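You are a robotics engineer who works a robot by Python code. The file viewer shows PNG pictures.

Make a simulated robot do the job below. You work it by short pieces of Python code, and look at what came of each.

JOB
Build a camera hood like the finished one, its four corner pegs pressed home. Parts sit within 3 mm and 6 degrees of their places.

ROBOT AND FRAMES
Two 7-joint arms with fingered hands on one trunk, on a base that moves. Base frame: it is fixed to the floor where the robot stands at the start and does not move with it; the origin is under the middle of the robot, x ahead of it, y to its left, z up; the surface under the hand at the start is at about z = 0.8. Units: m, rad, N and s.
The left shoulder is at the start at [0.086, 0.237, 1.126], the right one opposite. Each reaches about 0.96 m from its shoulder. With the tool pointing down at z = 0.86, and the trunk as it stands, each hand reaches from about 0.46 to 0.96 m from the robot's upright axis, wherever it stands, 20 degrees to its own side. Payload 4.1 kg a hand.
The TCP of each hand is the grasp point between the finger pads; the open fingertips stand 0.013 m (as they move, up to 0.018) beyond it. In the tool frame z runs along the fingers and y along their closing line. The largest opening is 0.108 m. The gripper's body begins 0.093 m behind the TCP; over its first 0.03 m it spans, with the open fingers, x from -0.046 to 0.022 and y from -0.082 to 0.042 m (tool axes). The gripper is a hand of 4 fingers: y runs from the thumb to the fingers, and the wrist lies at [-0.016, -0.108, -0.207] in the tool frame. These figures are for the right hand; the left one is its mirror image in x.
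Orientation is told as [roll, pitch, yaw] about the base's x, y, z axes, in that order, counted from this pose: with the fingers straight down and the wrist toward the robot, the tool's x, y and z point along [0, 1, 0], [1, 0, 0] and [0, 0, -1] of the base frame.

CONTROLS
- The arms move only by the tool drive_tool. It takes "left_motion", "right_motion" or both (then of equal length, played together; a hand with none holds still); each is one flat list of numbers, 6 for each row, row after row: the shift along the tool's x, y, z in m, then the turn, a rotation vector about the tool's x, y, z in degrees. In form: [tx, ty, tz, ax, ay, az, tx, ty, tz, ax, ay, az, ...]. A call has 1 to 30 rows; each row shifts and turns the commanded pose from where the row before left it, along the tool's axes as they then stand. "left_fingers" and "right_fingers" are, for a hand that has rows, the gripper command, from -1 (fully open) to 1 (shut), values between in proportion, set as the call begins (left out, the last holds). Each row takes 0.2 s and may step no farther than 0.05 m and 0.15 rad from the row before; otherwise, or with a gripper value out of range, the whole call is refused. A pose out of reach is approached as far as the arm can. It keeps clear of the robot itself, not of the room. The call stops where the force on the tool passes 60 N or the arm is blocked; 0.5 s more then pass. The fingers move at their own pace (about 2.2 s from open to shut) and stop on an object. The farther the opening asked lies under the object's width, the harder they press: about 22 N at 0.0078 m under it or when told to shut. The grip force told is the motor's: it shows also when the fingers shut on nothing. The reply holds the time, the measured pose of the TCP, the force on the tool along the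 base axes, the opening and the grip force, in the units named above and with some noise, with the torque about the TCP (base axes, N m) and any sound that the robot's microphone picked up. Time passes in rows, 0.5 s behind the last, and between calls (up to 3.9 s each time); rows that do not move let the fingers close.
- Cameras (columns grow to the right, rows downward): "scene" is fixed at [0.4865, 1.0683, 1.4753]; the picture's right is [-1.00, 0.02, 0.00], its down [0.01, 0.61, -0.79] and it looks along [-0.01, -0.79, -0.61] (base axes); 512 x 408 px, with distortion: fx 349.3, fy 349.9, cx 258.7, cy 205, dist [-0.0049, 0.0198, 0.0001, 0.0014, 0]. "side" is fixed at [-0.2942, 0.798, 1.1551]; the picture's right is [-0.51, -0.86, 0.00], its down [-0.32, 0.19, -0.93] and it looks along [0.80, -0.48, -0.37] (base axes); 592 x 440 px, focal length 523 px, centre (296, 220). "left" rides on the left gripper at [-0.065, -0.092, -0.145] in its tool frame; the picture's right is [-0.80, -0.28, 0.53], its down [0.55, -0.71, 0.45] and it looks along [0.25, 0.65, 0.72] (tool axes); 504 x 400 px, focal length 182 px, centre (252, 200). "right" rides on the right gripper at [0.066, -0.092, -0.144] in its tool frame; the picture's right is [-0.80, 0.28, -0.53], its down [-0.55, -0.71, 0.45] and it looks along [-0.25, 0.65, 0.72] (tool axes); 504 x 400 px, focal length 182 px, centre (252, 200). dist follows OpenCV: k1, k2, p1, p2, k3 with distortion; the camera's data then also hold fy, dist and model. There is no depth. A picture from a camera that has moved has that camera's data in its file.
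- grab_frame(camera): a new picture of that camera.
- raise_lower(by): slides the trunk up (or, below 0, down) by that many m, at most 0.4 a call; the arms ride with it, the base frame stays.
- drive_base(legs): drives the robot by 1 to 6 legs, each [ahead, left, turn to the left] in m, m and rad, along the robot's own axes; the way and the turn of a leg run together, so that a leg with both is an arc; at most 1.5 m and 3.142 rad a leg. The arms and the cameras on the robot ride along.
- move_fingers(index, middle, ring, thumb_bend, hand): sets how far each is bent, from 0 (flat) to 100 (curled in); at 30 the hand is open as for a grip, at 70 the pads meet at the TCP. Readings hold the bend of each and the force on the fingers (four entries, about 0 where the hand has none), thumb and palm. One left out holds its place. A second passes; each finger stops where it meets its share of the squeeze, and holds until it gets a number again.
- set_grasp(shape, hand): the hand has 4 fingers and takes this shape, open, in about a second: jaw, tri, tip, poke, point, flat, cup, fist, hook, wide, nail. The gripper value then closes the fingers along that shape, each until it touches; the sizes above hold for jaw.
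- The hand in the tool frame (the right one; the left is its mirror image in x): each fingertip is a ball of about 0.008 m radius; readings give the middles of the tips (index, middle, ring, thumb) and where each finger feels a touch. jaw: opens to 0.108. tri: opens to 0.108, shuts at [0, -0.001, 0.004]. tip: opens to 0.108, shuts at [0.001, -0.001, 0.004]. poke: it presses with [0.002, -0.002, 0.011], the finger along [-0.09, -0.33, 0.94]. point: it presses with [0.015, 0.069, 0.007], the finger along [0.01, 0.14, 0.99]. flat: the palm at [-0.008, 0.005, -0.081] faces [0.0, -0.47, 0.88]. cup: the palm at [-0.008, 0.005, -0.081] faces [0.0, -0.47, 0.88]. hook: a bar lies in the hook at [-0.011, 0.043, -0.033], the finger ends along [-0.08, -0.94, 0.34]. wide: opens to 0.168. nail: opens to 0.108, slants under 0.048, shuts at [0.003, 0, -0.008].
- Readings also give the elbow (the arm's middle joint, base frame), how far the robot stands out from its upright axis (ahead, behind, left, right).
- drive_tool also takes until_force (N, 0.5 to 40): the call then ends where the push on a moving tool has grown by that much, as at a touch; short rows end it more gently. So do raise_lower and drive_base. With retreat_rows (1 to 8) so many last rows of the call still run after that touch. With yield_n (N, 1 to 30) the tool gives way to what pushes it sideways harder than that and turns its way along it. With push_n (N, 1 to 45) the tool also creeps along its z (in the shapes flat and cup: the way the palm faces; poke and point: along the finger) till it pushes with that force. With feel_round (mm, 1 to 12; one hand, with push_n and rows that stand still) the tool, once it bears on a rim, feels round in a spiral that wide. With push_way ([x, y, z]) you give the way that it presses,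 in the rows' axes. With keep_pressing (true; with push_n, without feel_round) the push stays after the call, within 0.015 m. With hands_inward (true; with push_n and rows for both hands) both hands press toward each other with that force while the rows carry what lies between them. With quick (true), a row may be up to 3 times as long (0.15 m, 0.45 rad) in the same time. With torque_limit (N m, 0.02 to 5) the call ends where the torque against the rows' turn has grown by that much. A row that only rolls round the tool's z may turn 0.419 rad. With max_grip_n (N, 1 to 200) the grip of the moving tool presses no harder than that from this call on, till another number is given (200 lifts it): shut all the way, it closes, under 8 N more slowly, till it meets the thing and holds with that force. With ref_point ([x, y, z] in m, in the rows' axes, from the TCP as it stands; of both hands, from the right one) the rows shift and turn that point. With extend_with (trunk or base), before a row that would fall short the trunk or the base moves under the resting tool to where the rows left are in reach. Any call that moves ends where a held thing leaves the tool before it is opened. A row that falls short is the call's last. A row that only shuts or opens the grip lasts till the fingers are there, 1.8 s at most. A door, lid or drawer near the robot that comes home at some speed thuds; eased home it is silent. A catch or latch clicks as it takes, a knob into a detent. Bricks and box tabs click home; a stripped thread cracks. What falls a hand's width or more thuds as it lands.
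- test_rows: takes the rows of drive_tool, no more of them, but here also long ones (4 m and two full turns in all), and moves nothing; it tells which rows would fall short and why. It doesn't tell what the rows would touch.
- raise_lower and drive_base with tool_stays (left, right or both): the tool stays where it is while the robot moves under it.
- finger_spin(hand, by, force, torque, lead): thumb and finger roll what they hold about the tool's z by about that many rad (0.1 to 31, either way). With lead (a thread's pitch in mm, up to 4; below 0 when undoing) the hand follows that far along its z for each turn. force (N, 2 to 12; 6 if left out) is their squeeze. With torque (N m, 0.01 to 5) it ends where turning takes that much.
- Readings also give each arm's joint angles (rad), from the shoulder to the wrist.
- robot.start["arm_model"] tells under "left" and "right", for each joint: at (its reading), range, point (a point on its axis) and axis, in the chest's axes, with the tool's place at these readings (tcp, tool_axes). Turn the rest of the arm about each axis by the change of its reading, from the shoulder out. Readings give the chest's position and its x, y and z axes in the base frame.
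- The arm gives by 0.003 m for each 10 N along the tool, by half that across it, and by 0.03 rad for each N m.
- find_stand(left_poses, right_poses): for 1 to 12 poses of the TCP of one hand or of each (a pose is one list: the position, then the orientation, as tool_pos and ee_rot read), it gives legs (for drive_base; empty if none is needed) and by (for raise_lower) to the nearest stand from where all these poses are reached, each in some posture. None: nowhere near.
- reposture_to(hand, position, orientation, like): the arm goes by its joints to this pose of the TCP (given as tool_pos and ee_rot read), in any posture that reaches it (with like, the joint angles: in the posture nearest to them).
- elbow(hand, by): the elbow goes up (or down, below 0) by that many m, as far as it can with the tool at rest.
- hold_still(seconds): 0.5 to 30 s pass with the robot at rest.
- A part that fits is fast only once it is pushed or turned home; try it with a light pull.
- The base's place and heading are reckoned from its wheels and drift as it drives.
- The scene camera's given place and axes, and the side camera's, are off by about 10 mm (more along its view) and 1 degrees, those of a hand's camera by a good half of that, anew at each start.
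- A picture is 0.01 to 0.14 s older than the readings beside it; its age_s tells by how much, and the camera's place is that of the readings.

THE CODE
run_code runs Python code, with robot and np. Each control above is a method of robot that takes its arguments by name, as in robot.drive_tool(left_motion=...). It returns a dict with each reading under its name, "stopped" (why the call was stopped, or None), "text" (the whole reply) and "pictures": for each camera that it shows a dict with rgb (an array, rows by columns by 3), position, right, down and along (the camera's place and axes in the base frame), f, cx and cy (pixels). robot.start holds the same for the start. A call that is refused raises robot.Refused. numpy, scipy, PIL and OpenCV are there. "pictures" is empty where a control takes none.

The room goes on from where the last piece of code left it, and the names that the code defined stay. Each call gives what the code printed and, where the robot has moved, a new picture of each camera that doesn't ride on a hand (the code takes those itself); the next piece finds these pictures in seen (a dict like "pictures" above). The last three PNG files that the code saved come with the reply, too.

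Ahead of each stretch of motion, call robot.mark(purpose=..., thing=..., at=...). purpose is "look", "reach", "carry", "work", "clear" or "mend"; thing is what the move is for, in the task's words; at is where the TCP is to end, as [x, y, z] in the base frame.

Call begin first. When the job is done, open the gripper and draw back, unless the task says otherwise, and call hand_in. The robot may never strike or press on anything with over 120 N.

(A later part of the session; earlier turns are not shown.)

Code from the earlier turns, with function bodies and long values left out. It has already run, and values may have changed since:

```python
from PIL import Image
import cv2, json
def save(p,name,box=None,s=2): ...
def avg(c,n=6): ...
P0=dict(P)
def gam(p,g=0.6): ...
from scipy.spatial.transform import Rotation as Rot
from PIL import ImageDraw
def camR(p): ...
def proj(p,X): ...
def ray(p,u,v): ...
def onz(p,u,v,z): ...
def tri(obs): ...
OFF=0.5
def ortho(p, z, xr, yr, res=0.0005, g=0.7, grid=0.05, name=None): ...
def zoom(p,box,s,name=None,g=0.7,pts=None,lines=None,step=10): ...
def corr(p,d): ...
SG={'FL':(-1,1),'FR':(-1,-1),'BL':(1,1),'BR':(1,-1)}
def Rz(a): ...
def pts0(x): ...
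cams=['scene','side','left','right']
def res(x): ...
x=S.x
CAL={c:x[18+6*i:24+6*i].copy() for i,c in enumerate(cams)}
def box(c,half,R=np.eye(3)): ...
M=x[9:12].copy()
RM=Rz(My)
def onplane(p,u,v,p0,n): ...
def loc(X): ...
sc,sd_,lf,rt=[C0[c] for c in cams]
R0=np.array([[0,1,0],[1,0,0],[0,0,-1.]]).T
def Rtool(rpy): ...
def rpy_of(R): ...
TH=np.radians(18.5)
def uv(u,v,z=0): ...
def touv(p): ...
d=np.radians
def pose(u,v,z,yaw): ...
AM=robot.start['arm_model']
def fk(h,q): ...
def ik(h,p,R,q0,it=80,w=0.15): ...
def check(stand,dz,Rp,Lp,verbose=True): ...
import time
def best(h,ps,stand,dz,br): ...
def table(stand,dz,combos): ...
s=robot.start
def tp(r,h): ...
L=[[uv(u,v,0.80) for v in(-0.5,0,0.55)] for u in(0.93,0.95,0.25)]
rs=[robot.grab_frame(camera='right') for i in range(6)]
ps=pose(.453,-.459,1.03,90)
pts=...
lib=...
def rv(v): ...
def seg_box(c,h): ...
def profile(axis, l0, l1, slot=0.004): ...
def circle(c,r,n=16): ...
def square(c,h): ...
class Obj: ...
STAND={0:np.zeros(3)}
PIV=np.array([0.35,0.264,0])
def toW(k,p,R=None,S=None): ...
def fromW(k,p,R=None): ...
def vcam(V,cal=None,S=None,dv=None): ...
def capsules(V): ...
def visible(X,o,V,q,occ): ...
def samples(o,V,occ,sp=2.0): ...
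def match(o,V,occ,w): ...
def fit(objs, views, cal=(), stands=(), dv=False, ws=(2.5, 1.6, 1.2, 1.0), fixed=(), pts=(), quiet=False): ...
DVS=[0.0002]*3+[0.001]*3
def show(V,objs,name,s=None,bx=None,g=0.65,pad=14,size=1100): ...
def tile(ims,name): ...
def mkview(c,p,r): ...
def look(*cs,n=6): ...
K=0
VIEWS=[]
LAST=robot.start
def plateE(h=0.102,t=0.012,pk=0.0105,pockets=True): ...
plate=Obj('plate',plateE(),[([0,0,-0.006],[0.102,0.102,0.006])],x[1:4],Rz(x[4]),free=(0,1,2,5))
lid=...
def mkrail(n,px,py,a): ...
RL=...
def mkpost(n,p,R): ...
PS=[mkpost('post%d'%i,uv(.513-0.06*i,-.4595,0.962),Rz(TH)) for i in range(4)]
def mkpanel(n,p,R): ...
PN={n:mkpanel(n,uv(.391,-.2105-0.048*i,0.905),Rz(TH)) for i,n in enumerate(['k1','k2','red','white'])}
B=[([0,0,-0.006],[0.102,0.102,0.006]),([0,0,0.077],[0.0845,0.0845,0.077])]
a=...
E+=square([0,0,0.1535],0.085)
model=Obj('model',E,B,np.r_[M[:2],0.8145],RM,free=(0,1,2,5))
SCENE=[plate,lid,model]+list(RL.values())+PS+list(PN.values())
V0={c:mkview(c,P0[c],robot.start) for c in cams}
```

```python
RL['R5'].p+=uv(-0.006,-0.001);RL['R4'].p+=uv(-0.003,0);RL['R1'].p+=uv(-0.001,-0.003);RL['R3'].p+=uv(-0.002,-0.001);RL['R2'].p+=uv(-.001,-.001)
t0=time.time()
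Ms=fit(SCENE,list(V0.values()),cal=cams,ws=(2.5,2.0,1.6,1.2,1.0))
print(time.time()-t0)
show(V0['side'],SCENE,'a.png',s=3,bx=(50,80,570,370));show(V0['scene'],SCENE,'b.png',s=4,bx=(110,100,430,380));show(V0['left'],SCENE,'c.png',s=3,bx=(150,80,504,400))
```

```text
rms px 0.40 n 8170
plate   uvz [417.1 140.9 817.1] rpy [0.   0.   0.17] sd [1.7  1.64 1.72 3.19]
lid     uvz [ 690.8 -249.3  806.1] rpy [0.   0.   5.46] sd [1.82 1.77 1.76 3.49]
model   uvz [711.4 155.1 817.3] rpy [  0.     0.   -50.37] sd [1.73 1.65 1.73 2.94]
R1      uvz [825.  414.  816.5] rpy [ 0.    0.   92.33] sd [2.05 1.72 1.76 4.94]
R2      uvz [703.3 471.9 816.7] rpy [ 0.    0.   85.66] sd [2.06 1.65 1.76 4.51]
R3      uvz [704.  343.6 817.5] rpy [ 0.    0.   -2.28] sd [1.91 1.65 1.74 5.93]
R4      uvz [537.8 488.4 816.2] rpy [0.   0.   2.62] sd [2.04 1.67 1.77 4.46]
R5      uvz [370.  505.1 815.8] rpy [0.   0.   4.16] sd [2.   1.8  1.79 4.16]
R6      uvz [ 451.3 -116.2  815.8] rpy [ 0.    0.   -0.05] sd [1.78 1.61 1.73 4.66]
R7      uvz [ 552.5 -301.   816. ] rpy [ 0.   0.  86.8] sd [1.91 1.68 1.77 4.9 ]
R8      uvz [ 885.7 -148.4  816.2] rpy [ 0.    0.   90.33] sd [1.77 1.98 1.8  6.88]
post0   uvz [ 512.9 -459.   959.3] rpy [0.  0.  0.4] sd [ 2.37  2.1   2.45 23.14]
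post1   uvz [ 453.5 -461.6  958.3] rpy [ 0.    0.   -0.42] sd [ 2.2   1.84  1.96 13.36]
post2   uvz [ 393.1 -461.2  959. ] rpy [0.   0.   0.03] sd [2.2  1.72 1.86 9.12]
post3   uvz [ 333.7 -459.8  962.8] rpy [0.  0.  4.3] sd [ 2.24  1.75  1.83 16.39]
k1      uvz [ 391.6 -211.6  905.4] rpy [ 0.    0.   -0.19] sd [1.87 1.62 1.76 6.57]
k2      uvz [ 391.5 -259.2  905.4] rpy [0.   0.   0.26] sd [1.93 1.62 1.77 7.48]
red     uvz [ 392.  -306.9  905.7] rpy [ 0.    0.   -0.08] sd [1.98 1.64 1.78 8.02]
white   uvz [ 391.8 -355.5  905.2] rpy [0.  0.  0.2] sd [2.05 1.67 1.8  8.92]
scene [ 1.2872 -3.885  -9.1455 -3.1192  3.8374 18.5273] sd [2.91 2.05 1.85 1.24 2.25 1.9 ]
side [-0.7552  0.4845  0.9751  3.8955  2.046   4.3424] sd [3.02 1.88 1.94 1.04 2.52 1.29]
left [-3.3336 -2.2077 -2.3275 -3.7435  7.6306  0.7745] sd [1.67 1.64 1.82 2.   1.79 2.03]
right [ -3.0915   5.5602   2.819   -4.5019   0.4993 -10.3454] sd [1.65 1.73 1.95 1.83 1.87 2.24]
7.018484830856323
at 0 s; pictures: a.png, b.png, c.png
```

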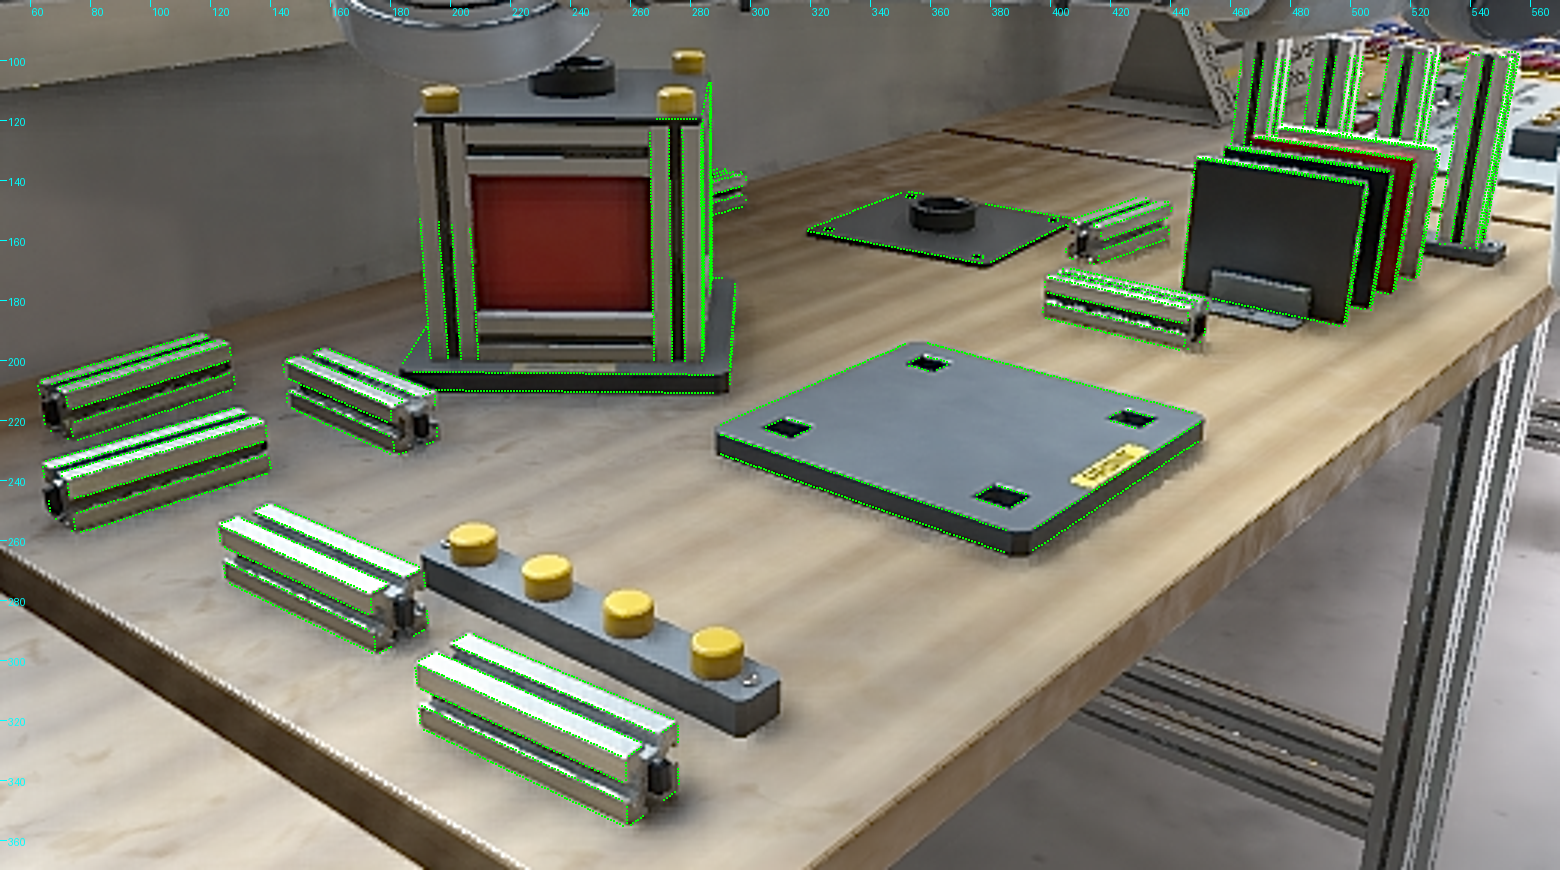

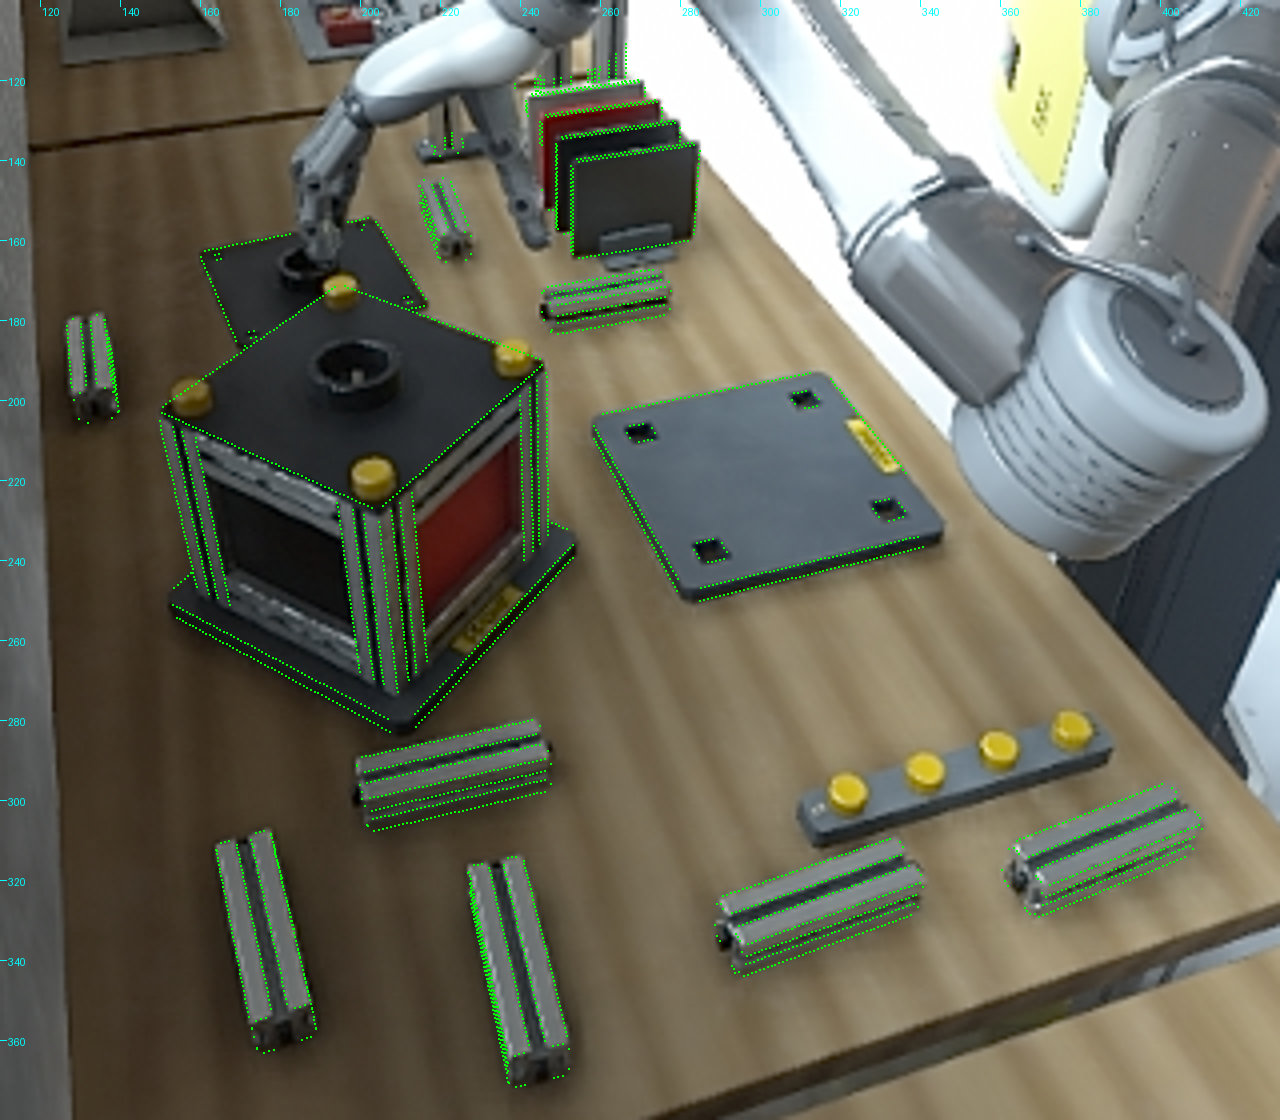

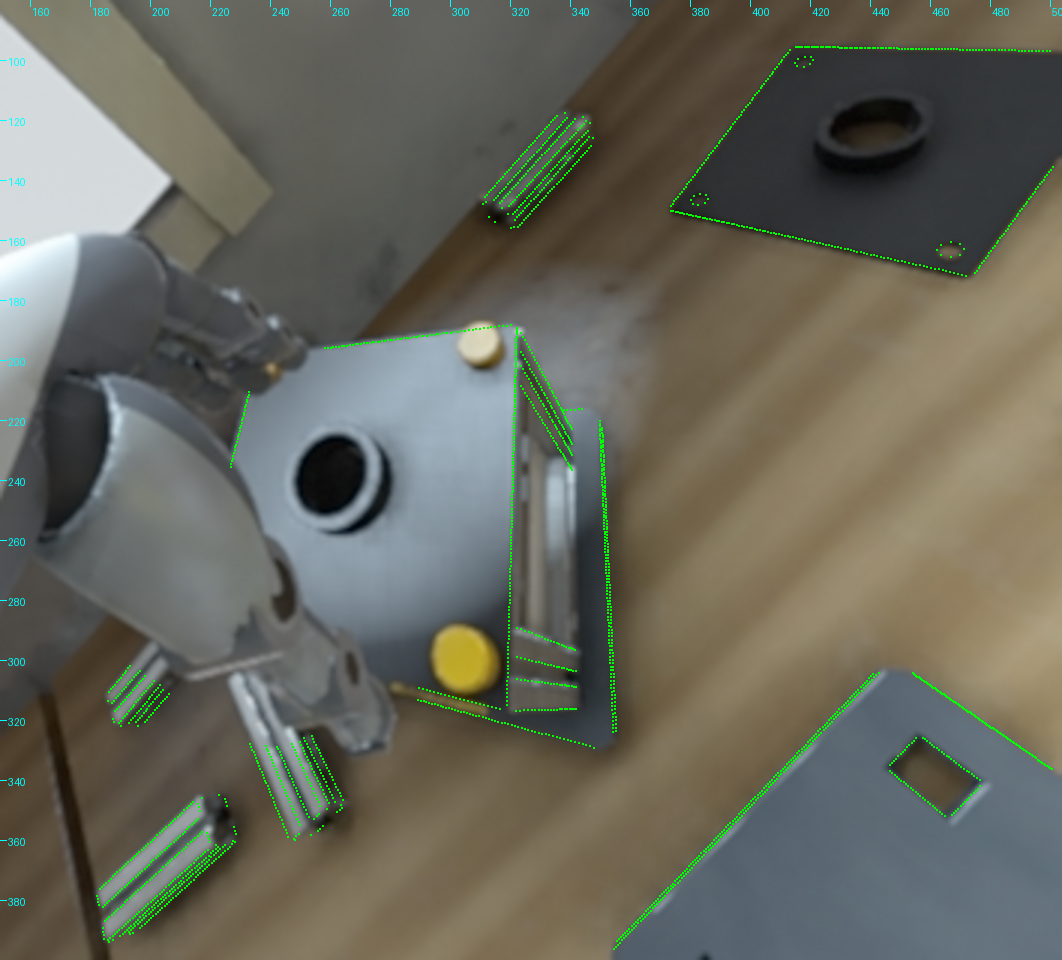

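```python
lib2=r'''
from scipy.spatial.transform import Slerp
def RT(yaw,roll=0,pitch=0): return Rz(TH+d(yaw))@Rot.from_euler('xyz',[d(roll),d(pitch),0]).as_matrix()@R0
def cur(h): return toW(K,*tp(LAST,h))
def brief(r,h):
    p,R=toW(K,*tp(r,h)); F=touv(r[h+'_wrist_force'])
    print('t%.1f'%r['t'],h,'uvz',np.round(touv(p)*1000,1),'rpy',np.round(np.degrees(Rot.from_matrix(Rz(-TH)@R@R0.T).as_euler('xyz')),2),'F',np.round(F,1),'T',np.round(touv(r[h+'_ft_torque']),2),'open %.1f grip %.1f'%(r[h+'_opening']*1000,r[h+'_finger_force']),'stop:',r['stopped'])
    known=('t:','left_','right_','trunk','robot x','stands','chest')
    for l in r['text'].split('\n'):
        if l and not l.startswith(known): print('   >',l)
def do(fn,h=None,**kw):
    global LAST
    r=getattr(robot,fn)(**kw); LAST=r
    for hh in ([h] if isinstance(h,str) else h or []): brief(r,hh)
    return r
def path(p0,R0_,wps,rad=0.04,v=0.04,w=0.13,n=None,ease=True):
    Pp=[np.array(p0,float)]+[np.array(a,float) for a,_ in wps]; Rr=[R0_]+[b for _,b in wps]
    seg=[max(np.linalg.norm(Pp[i+1]-Pp[i]),1e-6) for i in range(len(Pp)-1)]
    key=[0]+list(np.cumsum(seg)); ki=[i for i in range(len(Rr)) if Rr[i] is not None]
    if ki[-1]!=len(Rr)-1: Rr[-1]=Rr[ki[-1]];ki.append(len(Rr)-1)
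    sl=Slerp([key[i] for i in ki],Rot.from_matrix([Rr[i] for i in ki]))
    S=np.linspace(0,key[-1],600); X=np.stack([np.interp(S,key,[q[j] for q in Pp]) for j in range(3)],1)
    for i in range(1,len(Pp)-1):
        r_=min(rad[i-1] if np.ndim(rad) else rad,seg[i-1]*(0.98 if i==1 else 0.5),seg[i]*(0.98 if i==len(Pp)-2 else 0.5))
        if r_<=0: continue
        m=np.abs(S-key[i])<r_; t=((S[m]-key[i])/r_+1)[:,None]/2
        a=Pp[i]+(Pp[i-1]-Pp[i])*r_/seg[i-1]; b=Pp[i]+(Pp[i+1]-Pp[i])*r_/seg[i]; X[m]=(1-t)**2*a+2*t*(1-t)*Pp[i]+t*t*b
    Q=sl(np.clip(S,0,key[-1])); c=np.r_[0,np.cumsum(np.maximum(np.linalg.norm(np.diff(X,axis=0),axis=1)/v,(Q[1:]*Q[:-1].inv()).magnitude()/w))]+np.arange(600)*1e-9
    ext=2.0 if ease and c[-1]>1.5 else 0
    N=n or max(1,int(np.ceil(c[-1]+ext-1e-6)))
    wt=np.ones(N)
    if ext and N>=5: wt[0]=0.4;wt[1]=0.8;wt[-1]=0.25;wt[-2]=0.65
    elif ext: wt[-1]=0.5;wt[0]=0.7
    tt=np.interp(np.cumsum(wt)/wt.sum()*c[-1],c,S)
    return [(np.array([np.interp(t,S,X[:,j]) for j in range(3)]),sl(min(t,key[-1])).as_matrix()) for t in tt]
def rows_of(p,R,poses):
    o=[]
    for q,Q in poses:
        o+=list(R.T@(q-p))+list(np.degrees(Rot.from_matrix(R.T@Q).as_rotvec())); p,R=q,Q
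    return [round(float(a),6) for a in o]
def opening(w): return float(np.clip(1-2*w/0.108,-1,1))
def go(h,wps,fingers=None,rad=0.04,v=0.04,w=0.13,hold=0,test=False,n=None,ease=True,**kw):
    p,R=cur(h); rows=rows_of(p,R,path(p,R,wps,rad,v,w,n,ease))+[0.]*6*hold
    if test:
        r=robot.test_rows(**{h+'_motion':rows}); print(len(rows)//6,'rows:',r['text']); return r
    if fingers is not None: kw[h+'_fingers']=fingers
    return do('drive_tool',h,**{h+'_motion':rows},**kw)
def grip(h,f,n=1,**kw): return do('drive_tool',h,**{h+'_motion':[0.]*6*n,h+'_fingers':f},**kw)
def mark(purpose,thing,at): robot.mark(purpose=purpose,thing=thing,at=[round(float(a),4) for a in fromW(K,np.array(at,float))])
def tips(h): print(np.round(np.array(LAST[h+'_fingertips'])*1000,1).tolist(),LAST[h+'_finger forces'],LAST[h+'_bend'])
def joints(h):
    q=np.array(LAST[h+'_joint angles']);rg=AM[h]['range'];print(h,'q',q,'marg',np.round(np.minimum(q-rg[:,0],rg[:,1]-q),2),'elbow',np.round(touv(LAST[h+'_elbow']),3),'chest',LAST['chest position'],LAST['robot x, y, heading'])
'''
exec(lib2)
ps=pose(.3335,-.46,1.06,90)
m,qt,pts=best('right',ps,(0,0,-18.5),0.1,'A'); print(m,qt)
q0=np.array(robot.start['right_joint angles'])
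for t in np.linspace(0,1,11):
    p,R,pts,_=fk('right',q0+(qt-q0)*t); print(round(t,1),p+[0,0,1.218],R[:,2],'elb',pts[3]+[0,0,1.218],'wr',pts[5]+[0,0,1.218])
```

```text
0.44364071114205395 [ 0.6545  1.3821 -0.3207  2.0696  2.2038 -1.5624 -1.0172]
0.0 [ 0.5919 -0.1395  1.1358] [ 0.0054  0.0009 -1.    ] elb [ 0.3998 -0.4576  1.2291] wr [ 0.4826 -0.1559  1.3422]
0.1 [ 0.519  -0.0616  1.1639] [-0.2564  0.4275 -0.8669] elb [ 0.385  -0.4765  1.2179] wr [ 0.4697 -0.1867  1.3555]
0.2 [ 0.4584 -0.0174  1.2563] [-0.4923  0.7444 -0.4512] elb [ 0.3689 -0.4945  1.2082] wr [ 0.4653 -0.2214  1.371 ]
0.3 [ 0.4489 -0.0258  1.3812] [-0.5195  0.8435  0.1366] elb [ 0.3516 -0.5115  1.2003] wr [ 0.4694 -0.2589  1.3838]
0.4 [ 0.504  -0.0847  1.4845] [-0.2544  0.7081  0.6587] elb [ 0.3334 -0.5273  1.1941] wr [ 0.4803 -0.2974  1.3899]
0.5 [ 0.6021 -0.1722  1.5171] [0.2248 0.422  0.8783] elb [ 0.3145 -0.5419  1.1897] wr [ 0.495  -0.3345  1.3869]
0.6 [ 0.6968 -0.2569  1.4607] [0.7118 0.125  0.6912] elb [ 0.2951 -0.5553  1.1872] wr [ 0.5098 -0.3677  1.3739]
0.7 [ 0.7398 -0.3134  1.3372] [ 0.9809 -0.0621  0.1847] elb [ 0.2754 -0.5675  1.1866] wr [ 0.5209 -0.3947  1.3521]
0.8 [ 0.7047 -0.334   1.1972] [ 0.9059 -0.0999 -0.4116] elb [ 0.2558 -0.5783  1.1879] wr [ 0.5252 -0.414   1.3243]
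0.9 [ 0.5988 -0.3315  1.0945] [ 0.5224 -0.0434 -0.8516] elb [ 0.2363 -0.5879  1.1911] wr [ 0.5209 -0.4249  1.2945]
1.0 [ 0.4578 -0.3304  1.06  ] [ 0.  0. -1.] elb [ 0.2174 -0.5961  1.196 ] wr [ 0.5075 -0.4278  1.267 ]
at 0 s; pictures: none, as the robot has not moved
```

```python
for dz in(0,0.1):
  for n,l,y in[('post3',(.3335,-.46,.945),-90),('post3up',(.3335,-.46,1.07),-90),('post0',(.513,-.46,.945),-90),('post0up',(.513,-.46,1.07),-90),('FL',(.347,.211,.95),0),('BL',(.487,.211,.95),0),('FR',(.347,.071,.95),0),('front',(.347,.141,.83),0),('frontup',(.347,.141,1.07),0),('red',(.392,-.307,.89),-90),('R6',(.451,-.116,.815),-90),('R7',(.552,-.301,.815),-3)]:
    m,q,pts=best('right',pose(*l,y),(0,0,-18.5),dz,'B'); print(dz,n.ljust(8),'%.2f'%m,np.round(q,2),'elb',np.round(touv(pts[3]+[0,0,1.118+dz]),2))
r=go('right',[(uv(.513,-.46,1.03),RT(-90)),(uv(.513,-.46,.945),None)],test=True)
r=go('right',[(uv(.513,-.46,1.07),RT(-90)),(uv(.45,-.1,1.07),None),(uv(.487,.211,1.0),RT(0))],test=True,v=0.048,w=0.145)
```

```text
0 post3    0.16 [ 1.59  1.36 -1.49  2.21 -1.82  1.85 -0.76] elb [ 0.12 -0.6   1.24]
0 post3up  0.11 [ 2.    1.43 -1.64  2.12 -1.6   1.89 -0.94] elb [ 0.08 -0.58  1.32]
0 post0    0.22 [ 1.62  1.01 -1.51  1.61 -1.88  1.78 -1.02] elb [ 0.24 -0.55  1.22]
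0 post0up  0.19 [ 1.92  1.05 -1.65  1.53 -1.69  1.81 -1.15] elb [ 0.21 -0.53  1.31]
0 FL       0.23 [ 2.12 -0.17 -1.27  1.6  -1.87  1.54 -1.21] elb [ 0.34 -0.1   1.26]
0 BL       0.25 [ 1.94 -0.15 -1.26  1.28 -2.01  1.47 -1.6 ] elb [ 0.37 -0.13  1.21]
0 FR       0.41 [ 1.97  0.13 -1.31  2.03 -1.92  1.59 -1.12] elb [ 0.37 -0.23  1.26]
0 front    0.24 [ 1.78 -0.16 -1.46  1.81 -2.17  1.6  -1.09] elb [ 0.38 -0.15  1.15]
0 frontup  0.41 [ 2.21  0.12 -1.15  1.76 -1.68  1.59 -1.31] elb [ 0.33 -0.18  1.35]
0 red      0.30 [ 1.78  0.8  -1.77  2.05 -1.66  1.71 -0.34] elb [ 0.29 -0.48  1.25]
0 R6       0.31 [ 1.75  0.22 -1.76  1.58 -1.56  1.7  -0.23] elb [ 0.39 -0.29  1.19]
0 R7       0.59 [ 1.09  0.9  -1.08  1.82 -2.27  1.17 -2.21] elb [ 0.22 -0.56  1.05]
0.1 post3    0.18 [ 1.29  1.26 -1.42  2.19 -2.04  1.83 -0.68] elb [ 0.14 -0.61  1.26]
0.1 post3up  0.15 [ 1.66  1.38 -1.51  2.2  -1.77  1.85 -0.79] elb [ 0.11 -0.6   1.36]
0.1 post0    0.26 [ 1.4   0.94 -1.43  1.6  -2.05  1.75 -0.96] elb [ 0.25 -0.55  1.25]
0.1 post0up  0.22 [ 1.68  1.02 -1.54  1.61 -1.84  1.79 -1.04] elb [ 0.23 -0.54  1.34]
0.1 FL       0.11 [ 1.9  -0.29 -1.39  1.59 -2.08  1.56 -1.15] elb [ 0.36 -0.09  1.27]
0.1 BL       0.17 [ 1.77 -0.24 -1.37  1.26 -2.16  1.41 -1.54] elb [ 0.37 -0.13  1.24]
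0.1 FR       0.38 [ 1.76  0.01 -1.46  2.02 -2.16  1.63 -1.07] elb [ 0.39 -0.21  1.27]
0.1 front    0.18 [ 1.46 -0.22 -1.58  1.73 -2.44  1.64 -1.17] elb [ 0.37 -0.16  1.14]
0.1 frontup  0.40 [ 2.07 -0.   -1.26  1.83 -1.86  1.58 -1.17] elb [ 0.36 -0.16  1.38]
0.1 red      0.29 [ 1.54  0.71 -1.76  1.98 -1.86  1.72 -0.28] elb [ 0.31 -0.48  1.26]
0.1 R6       0.28 [ 1.5   0.14 -1.75  1.45 -1.79  1.73 -0.24] elb [ 0.39 -0.29  1.18]
0.1 R7       0.43 [ 0.99  0.82 -1.18  1.72 -2.43  1.02 -2.17] elb [ 0.22 -0.55  1.11]
14 rows: every row is in reach
right fingertips at the last pose, as now bent (base frame): [[0.659, -0.33, 0.942], [0.642, -0.337, 0.942], [0.625, -0.342, 0.946], [0.606, -0.219, 0.944]]
25 rows: right hand would fall short: row 25 (row 25: the arm would meet the other arm; short by 0.012 m and 0.035 rad; another posture of the arm reaches the last pose; with extend_with the robot looks for a place from which the rows are in reach)
right fingertips at the last pose, as now bent (base frame): [[0.449, 0.381, 0.996], [0.456, 0.364, 0.996], [0.462, 0.347, 1.0], [0.339, 0.328, 0.997]]
at 0 s; pictures: scene, side
```

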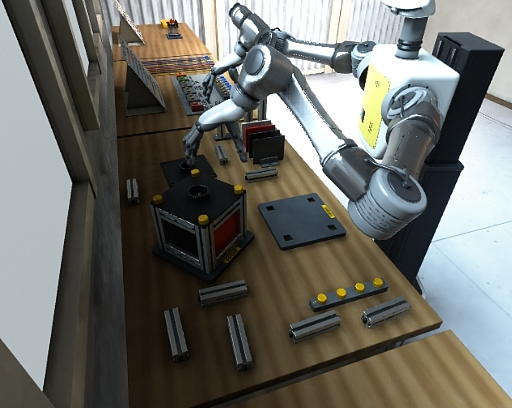

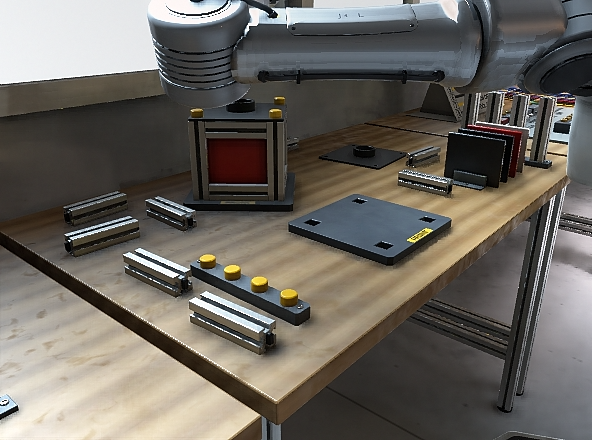

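```python
def track(h,poses,q=None,w=0.03):
    q=np.array(LAST[h+'_joint angles']) if q is None else q; ch=np.array(LAST['chest position']); hd=Rz(LAST['robot x, y, heading'][2])
    for p,R in poses:
        p,R=fromW(K,p,R); q,e,m,pts=ik(h,hd.T@(p-ch),hd.T@R,q,it=20,w=w)
    return q,e,m,toW(K,hd@pts[3]+ch),toW(K,hd@pts[5]+ch)
KP=np.array([uv(.417+a*.085,.141+b*.085,z) for a,b in SG.values() for z in(.816,.89,.97,1.0)])
for (u,v,z,y) in [(.66,.3,1.17,-18),(.45,.5,1.12,0),(.45,.5,1.12,-45),(.42,.5,1.12,-90),(.5,.5,1.2,-45),(.4,.52,1.05,-45),(.38,.52,1.15,-45),(.54,.49,1.1,-90),(.4,.62,1.1,-20)]:
    p,R=cur('left'); q,e,m,el,wr=track('left',path(p,R,[(uv(u,v,z),RT(y))]))
    out=[]
    for c in('scene','side'):
        V=dict(V0[c]); V['tool']=dict(V['tool'],left=(uv(u,v,z),RT(y))); V['elbow']=dict(V['elbow'],left=el); V['caps']=capsules(V)
        out.append(visible(KP,None,V,vcam(V),[]).sum())
    print((u,v,z,y),'err %.3f m %.2f'%(e,m),'elb',touv(el),'wr',touv(wr),out)
```

```text
(0.66, 0.3, 1.17, -18) err 0.000 m 0.51 elb [0.331  0.5315 1.1994] wr [0.5621 0.3488 1.377 ] [np.int64(15), np.int64(16)]
(0.45, 0.5, 1.12, 0) err 0.000 m 0.02 elb [0.1741 0.5789 1.0333] wr [0.3418 0.5162 1.327 ] [np.int64(16), np.int64(0)]
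(0.45, 0.5, 1.12, -45) err 0.000 m 0.01 elb [0.1911 0.5789 1.0435] wr [0.3849 0.5879 1.327 ] [np.int64(13), np.int64(1)]
(0.42, 0.5, 1.12, -90) err 0.002 m 0.00 elb [0.1521 0.5909 1.1373] wr [0.4361 0.6082 1.327 ] [np.int64(16), np.int64(2)]
(0.5, 0.5, 1.2, -45) err 0.000 m 0.00 elb [0.2421 0.5756 1.1229] wr [0.4349 0.5879 1.407 ] [np.int64(14), np.int64(10)]
(0.4, 0.52, 1.05, -45) err 0.000 m 0.05 elb [0.1184 0.5692 0.9931] wr [0.3349 0.6079 1.257 ] [np.int64(16), np.int64(0)]
(0.38, 0.52, 1.15, -45) err 0.000 m 0.00 elb [0.124  0.5885 1.0726] wr [0.3149 0.6079 1.357 ] [np.int64(16), np.int64(0)]
(0.54, 0.49, 1.1, -90) err 0.000 m 0.00 elb [0.2625 0.569  1.1325] wr [0.5561 0.5982 1.307 ] [np.int64(10), np.int64(11)]
(0.4, 0.62, 1.1, -20) err 0.000 m 0.03 elb [0.1204 0.5805 1.0309] wr [0.3038 0.6722 1.307 ] [np.int64(16), np.int64(0)]
at 0 s; pictures: none, as the robot has not moved
```

```python
def tst(st,dz,**hw):
    u,v,hd=st; Rb=Rz(TH+d(hd)); b=uv(u,v); x_,y_,h_=LAST['robot x, y, heading']; kw={}
    n=max(len(w) for w in hw.values())
    for h,wps in hw.items():
        p,R=tp(LAST,h); T=[(Rz(h_)@Rb.T@(uv(*w[:3])-b)+[x_,y_,-dz],Rz(h_)@Rb.T@RT(*w[3:])) for w in wps]
        kw[h+'_motion']=rows_of(p,R,T)+[0.]*6*(n-len(wps))
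    t=robot.test_rows(**kw)['text']; return ' | '.join(l for l in t.split('\n') if 'fingertips at' not in l)
seqs=dict(
 postFL=[(.513,-.46,1.03,-90),(.513,-.46,.945,-90),(.513,-.46,1.07,-90),(.347,.211,1.0,0),(.347,.211,.95,0)],
 post3BL=[(.3335,-.46,1.03,-90),(.3335,-.46,.945,-90),(.3335,-.46,1.07,-90),(.487,.211,1.0,0),(.487,.211,.95,0)],
 front=[(.552,-.3,.815,-3),(.45,-.1,1.0,0),(.347,.141,1.0,0),(.347,.141,.83,0)],
 red=[(.392,-.307,1.03,-90),(.392,-.307,.89,-90),(.392,-.307,1.07,-90),(.347,.141,1.07,0),(.347,.141,.93,0)],
 R6=[(.451,-.116,1.0,-90),(.451,-.116,.815,-90),(.451,-.116,1.0,-90),(.347,.141,1.0,0)])
for st,dz,park in[((0,0,-18.5),0,(.66,.3,1.17,-18)),((-.08,.0,-10),0,(.58,.35,1.15,-18)),((-.12,.05,0),0,(.5,.45,1.15,-18))]:
    print('==',st,dz)
    for n,w in seqs.items(): print(n,tst(st,dz,right=w,left=[park])[:420])
```

```text
== (0, 0, -18.5) 0
postFL right hand would fall short: row 4, 5 (row 4: the arm would meet the other arm; short by 0.037 m and 0.087 rad; the last pose is in reach with the trunk moved by -0.1 m; with extend_with the robot looks for a place from which the rows are in reach)
post3BL every row is in reach
front right hand would fall short: row 4 (row 4: the arm would meet the other arm; short by 0.142 m and 0.0 rad; another posture of the arm reaches the last pose; with extend_with the robot looks for a place from which the rows are in reach)
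red every row is in reach
R6 every row is in reach
== (-0.08, 0.0, -10) 0
postFL every row is in reach
post3BL every row is in reach
front every row is in reach
red every row is in reach
R6 every row is in reach
== (-0.12, 0.05, 0) 0
postFL every row is in reach
post3BL every row is in reach
front every row is in reach
red every row is in reach
R6 every row is in reach
at 0 s; pictures: scene, side
```

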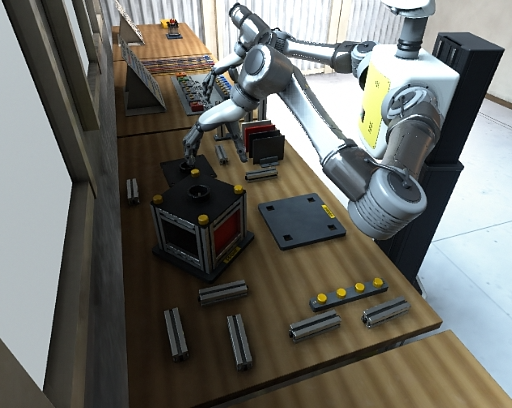

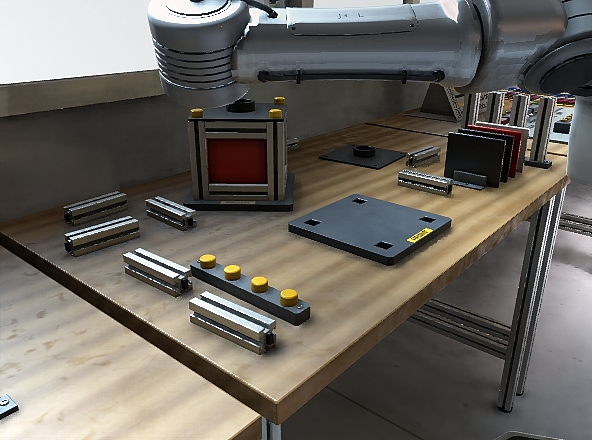

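```python
seqR=dict(seqs,white=[(.392,-.355,1.03,-90),(.392,-.355,.89,-90),(.392,-.355,1.07,-90),(.417,.071,1.07,-90),(.417,.071,.93,-90)],
 kleft=[(.392,-.21,1.03,-90),(.392,-.21,.89,-90),(.392,-.21,1.07,-90),(.417,.211,1.07,-90),(.417,.211,.93,-90)],
 R6right=[(.451,-.116,1.0,-90),(.451,-.116,.815,-90),(.451,-.116,1.0,-90),(.417,.071,1.0,-90),(.417,.071,.83,-90)],
 lid=[(.69,-.249,.9,5),(.69,-.249,.815,5),(.6,-.2,1.0,0),(.417,.141,1.0,0)])
seqL=dict(R4=[(.538,.488,1.0,-88),(.538,.488,.815,-88),(.538,.488,1.0,-88),(.417,.071,1.0,-90),(.417,.071,.83,-90)],
 R5=[(.37,.505,1.0,-86),(.37,.505,.815,-86),(.37,.505,1.0,-86),(.417,.211,1.0,-90),(.417,.211,.83,-90)],
 R2=[(.703,.472,1.0,-4),(.703,.472,.815,-4),(.6,.47,1.0,0),(.487,.141,1.0,0),(.487,.141,.83,0)])
import re
def short(t): return 'ok' if 'every row' in t else re.sub(r'; with extend_with.*?in reach\)','',t)[:230]
for st,dz in[((-.12,.05,0),0.1),((-.11,.1,-5),0.1)]:
    print('==',st,dz)
    for n,w in seqR.items(): print(n,short(tst(st,dz,right=w,left=[(.5,.5,1.2,-18)])))
    for n,w in seqL.items(): print(n,short(tst(st,dz,left=w,right=[(.45,-.3,1.1,-20)])))
def parktest(st,dz,c):
    u0,v0,hd=st; Rb=Rz(TH+d(hd)); b=uv(u0,v0)+Rb@[0.0044,0,1.118+dz]; q=np.array(robot.start['left_joint angles']); p,R,pts,_=fk('left',q)
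    if c is None: P_=[(p,R)]
    else: P_=path(p,R,[(Rb.T@(uv(*c[:3])-b),Rb.T@RT(c[3]))])
    for a,B_ in P_: q,e,m,pts=ik('left',a,B_,q,it=20,w=0.03)
    el=Rb@pts[3]+b; out=[]
    for cm in('scene','side'):
        V=dict(V0[cm]); V['tool']=dict(V['tool'],left=(Rb@a+b,Rb@B_)); V['elbow']=dict(V['elbow'],left=el); V['sh']=dict(V['sh'],left=Rb@pts[1]+b); V['caps']=capsules(V)
        out.append(int(visible(KP,None,V,vcam(V),[]).sum()))
    print(st,dz,c,'tcp',touv(Rb@a+b),'m %.2f'%m,'elb',touv(el),out)
for dz in(0.1,0.16):
  for c in[None,(.5,.5,1.2,-18),(.55,.45,1.2,-30),(.54,.49,1.1,-88),(.45,.5,1.15,-88)]: parktest((-.12,.05,0),dz,c)
```

```text
== (-0.12, 0.05, 0) 0.1
postFL ok
post3BL ok
front ok
red ok
R6 ok
white ok
kleft ok
R6right ok
lid ok
R4 ok
R5 ok
R2 ok
== (-0.11, 0.1, -5) 0.1
postFL ok
post3BL ok
front ok
red ok
R6 ok
white ok
kleft ok
R6right ok
lid right hand would fall short: row 1, 2 (row 1: joint 7 at its end (1 is at the shoulder); short by 0.004 m and 0.0 rad; another posture of the arm reaches the last pose
R4 ok
R5 ok
R2 ok
(-0.12, 0.05, 0) 0.1 None tcp [0.4549 0.3941 1.1747] m 0.27 elb [0.1371 0.6302 1.2185] [14, 15]
(-0.12, 0.05, 0) 0.1 (0.5, 0.5, 1.2, -18) tcp [0.5 0.5 1.2] m 0.55 elb [0.1198 0.6383 1.2321] [16, 16]
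(-0.12, 0.05, 0) 0.1 (0.55, 0.45, 1.2, -30) tcp [0.55 0.45 1.2 ] m 0.51 elb [0.1851 0.6025 1.2249] [16, 16]
(-0.12, 0.05, 0) 0.1 (0.54, 0.49, 1.1, -88) tcp [0.54 0.49 1.1 ] m 0.17 elb [0.2267 0.5684 1.2012] [10, 16]
(-0.12, 0.05, 0) 0.1 (0.45, 0.5, 1.15, -88) tcp [0.45 0.5  1.15] m 0.16 elb [0.1532 0.6213 1.2082] [15, 13]
(-0.12, 0.05, 0) 0.16 None tcp [0.4549 0.3941 1.2347] m 0.27 elb [0.1371 0.6302 1.2785] [16, 16]
(-0.12, 0.05, 0) 0.16 (0.5, 0.5, 1.2, -18) tcp [0.5 0.5 1.2] m 0.62 elb [0.1027 0.6447 1.2676] [16, 16]
(-0.12, 0.05, 0) 0.16 (0.55, 0.45, 1.2, -30) tcp [0.55 0.45 1.2 ] m 0.61 elb [0.1698 0.6107 1.2555] [16, 16]
(-0.12, 0.05, 0) 0.16 (0.54, 0.49, 1.1, -88) tcp [0.54 0.49 1.1 ] m 0.25 elb [0.2182 0.5714 1.2312] [10, 16]
(-0.12, 0.05, 0) 0.16 (0.45, 0.5, 1.15, -88) tcp [0.45 0.5  1.15] m 0.24 elb [0.1397 0.6258 1.2405] [15, 16]
at 0 s; pictures: scene, side
```

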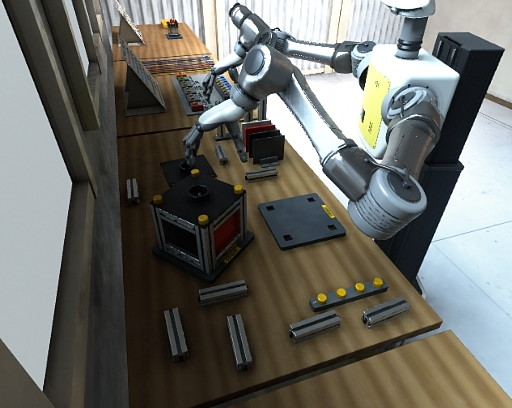

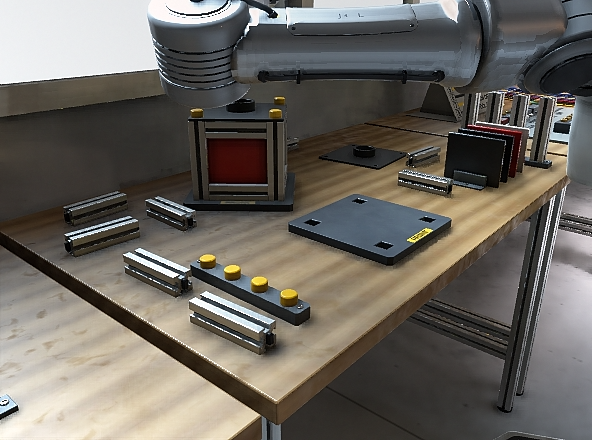

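```python
mark('reach','corner post',uv(.513,-.46,.945))
r=do('raise_lower',['left','right'],by=0.13)
r=do('drive_base',['left','right'],legs=[[-0.127,0.030,0.321]])
print(r['text'])
K=1; STAND[1]=np.zeros(3)
V1={v['cam']:v for v in look('scene','side','left','right')}
show(V1['right'],SCENE,'a.png',s=3,bx=(0,0,504,400));show(V1['left'],SCENE,'b.png',s=3,bx=(0,0,504,400))
```

```text
t2.1 left uvz [ 658.7  143.  1198.9] rpy [ -0.11   0.17 -18.56] F [ 0.5 -0.2 -0.8] T [-0.01  0.03  0.01] open 107.8 grip 0.0 stop: None
t2.1 right uvz [ 526.2 -321.9 1160.1] rpy [ -0.06   0.29 -18.44] F [-0.5 -0.5  0.6] T [-0.02 -0.    0.  ] open 107.7 grip 0.0 stop: None
t4.1 left uvz [ 457.5  401.  1199. ] rpy [0.   0.17 0.58] F [ 0.9 -0.6  0.2] T [-0.01  0.03 -0.03] open 107.8 grip 0.0 stop: None
t4.1 right uvz [ 483.4  -83.  1161.2] rpy [-0.06  0.    0.64] F [-0.3 -0.6  0.5] T [0.   0.03 0.02] open 107.7 grip 0.0 stop: None
t: 4.1
left_tool_pos: [0.3066, 0.5254, 1.199]
left_ee_rot: [0.0, 0.003, 0.333]
left_wrist_force: [1.0, -0.3, 0.2]
left_ft_torque: [-0.02, 0.02, -0.03]
left_opening: 0.1078
left_finger_force: 0.0
left_shape: jaw
left_bend: [30.0, 30.0, 30.0, 30.0]
left_finger forces: [0.1, 0.0, 0.1, 0.0, 0.0, 0.0]
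left_fingertips: [[-0.0084, 0.0604, 0.0043], [0.0093, 0.0618, 0.0042], [0.0286, 0.0625, 0.0006], [0.007, -0.0612, 0.002]]
left_joint angles: [0.853, 1.344, -0.358, 2.244, 1.246, -1.614, 0.972]
left_elbow: [-0.0738, 0.6392, 1.2455]
right_tool_pos: [0.4848, 0.0747, 1.1612]
right_ee_rot: [-0.001, 0.0, 0.334]
right_wrist_force: [-0.1, -0.7, 0.5]
right_ft_torque: [-0.01, 0.03, 0.02]
right_opening: 0.1077
right_finger_force: 0.0
right_shape: jaw
right_bend: [30.0, 30.0, 30.0, 30.0]
right_finger forces: [0.1, 0.0, 0.0, 0.0, 0.0, 0.0]
right_fingertips: [[0.0089, 0.0606, 0.0036], [-0.0103, 0.0627, 0.0034], [-0.0279, 0.0623, 0.0001], [-0.0064, -0.0604, 0.0022]]
right_joint angles: [1.276, 0.932, -0.696, 1.908, -2.075, 1.738, -2.103]
right_elbow: [0.4063, -0.2871, 1.2543]
trunk travel left (down, up): [-0.754, 0.186]
robot x, y, heading: [-0.1295, 0.0093, 0.334]
stands out: [0.682, 0.289, 0.66, 0.534]
chest position: [-0.1233, 0.0105, 1.2466]
chest axes: [[0.9448, 0.3276, -0.0039], [-0.3276, 0.9448, -0.0008], [0.0034, 0.002, 1.0]]
at 4 s; pictures: scene, side, a.png, b.png
```

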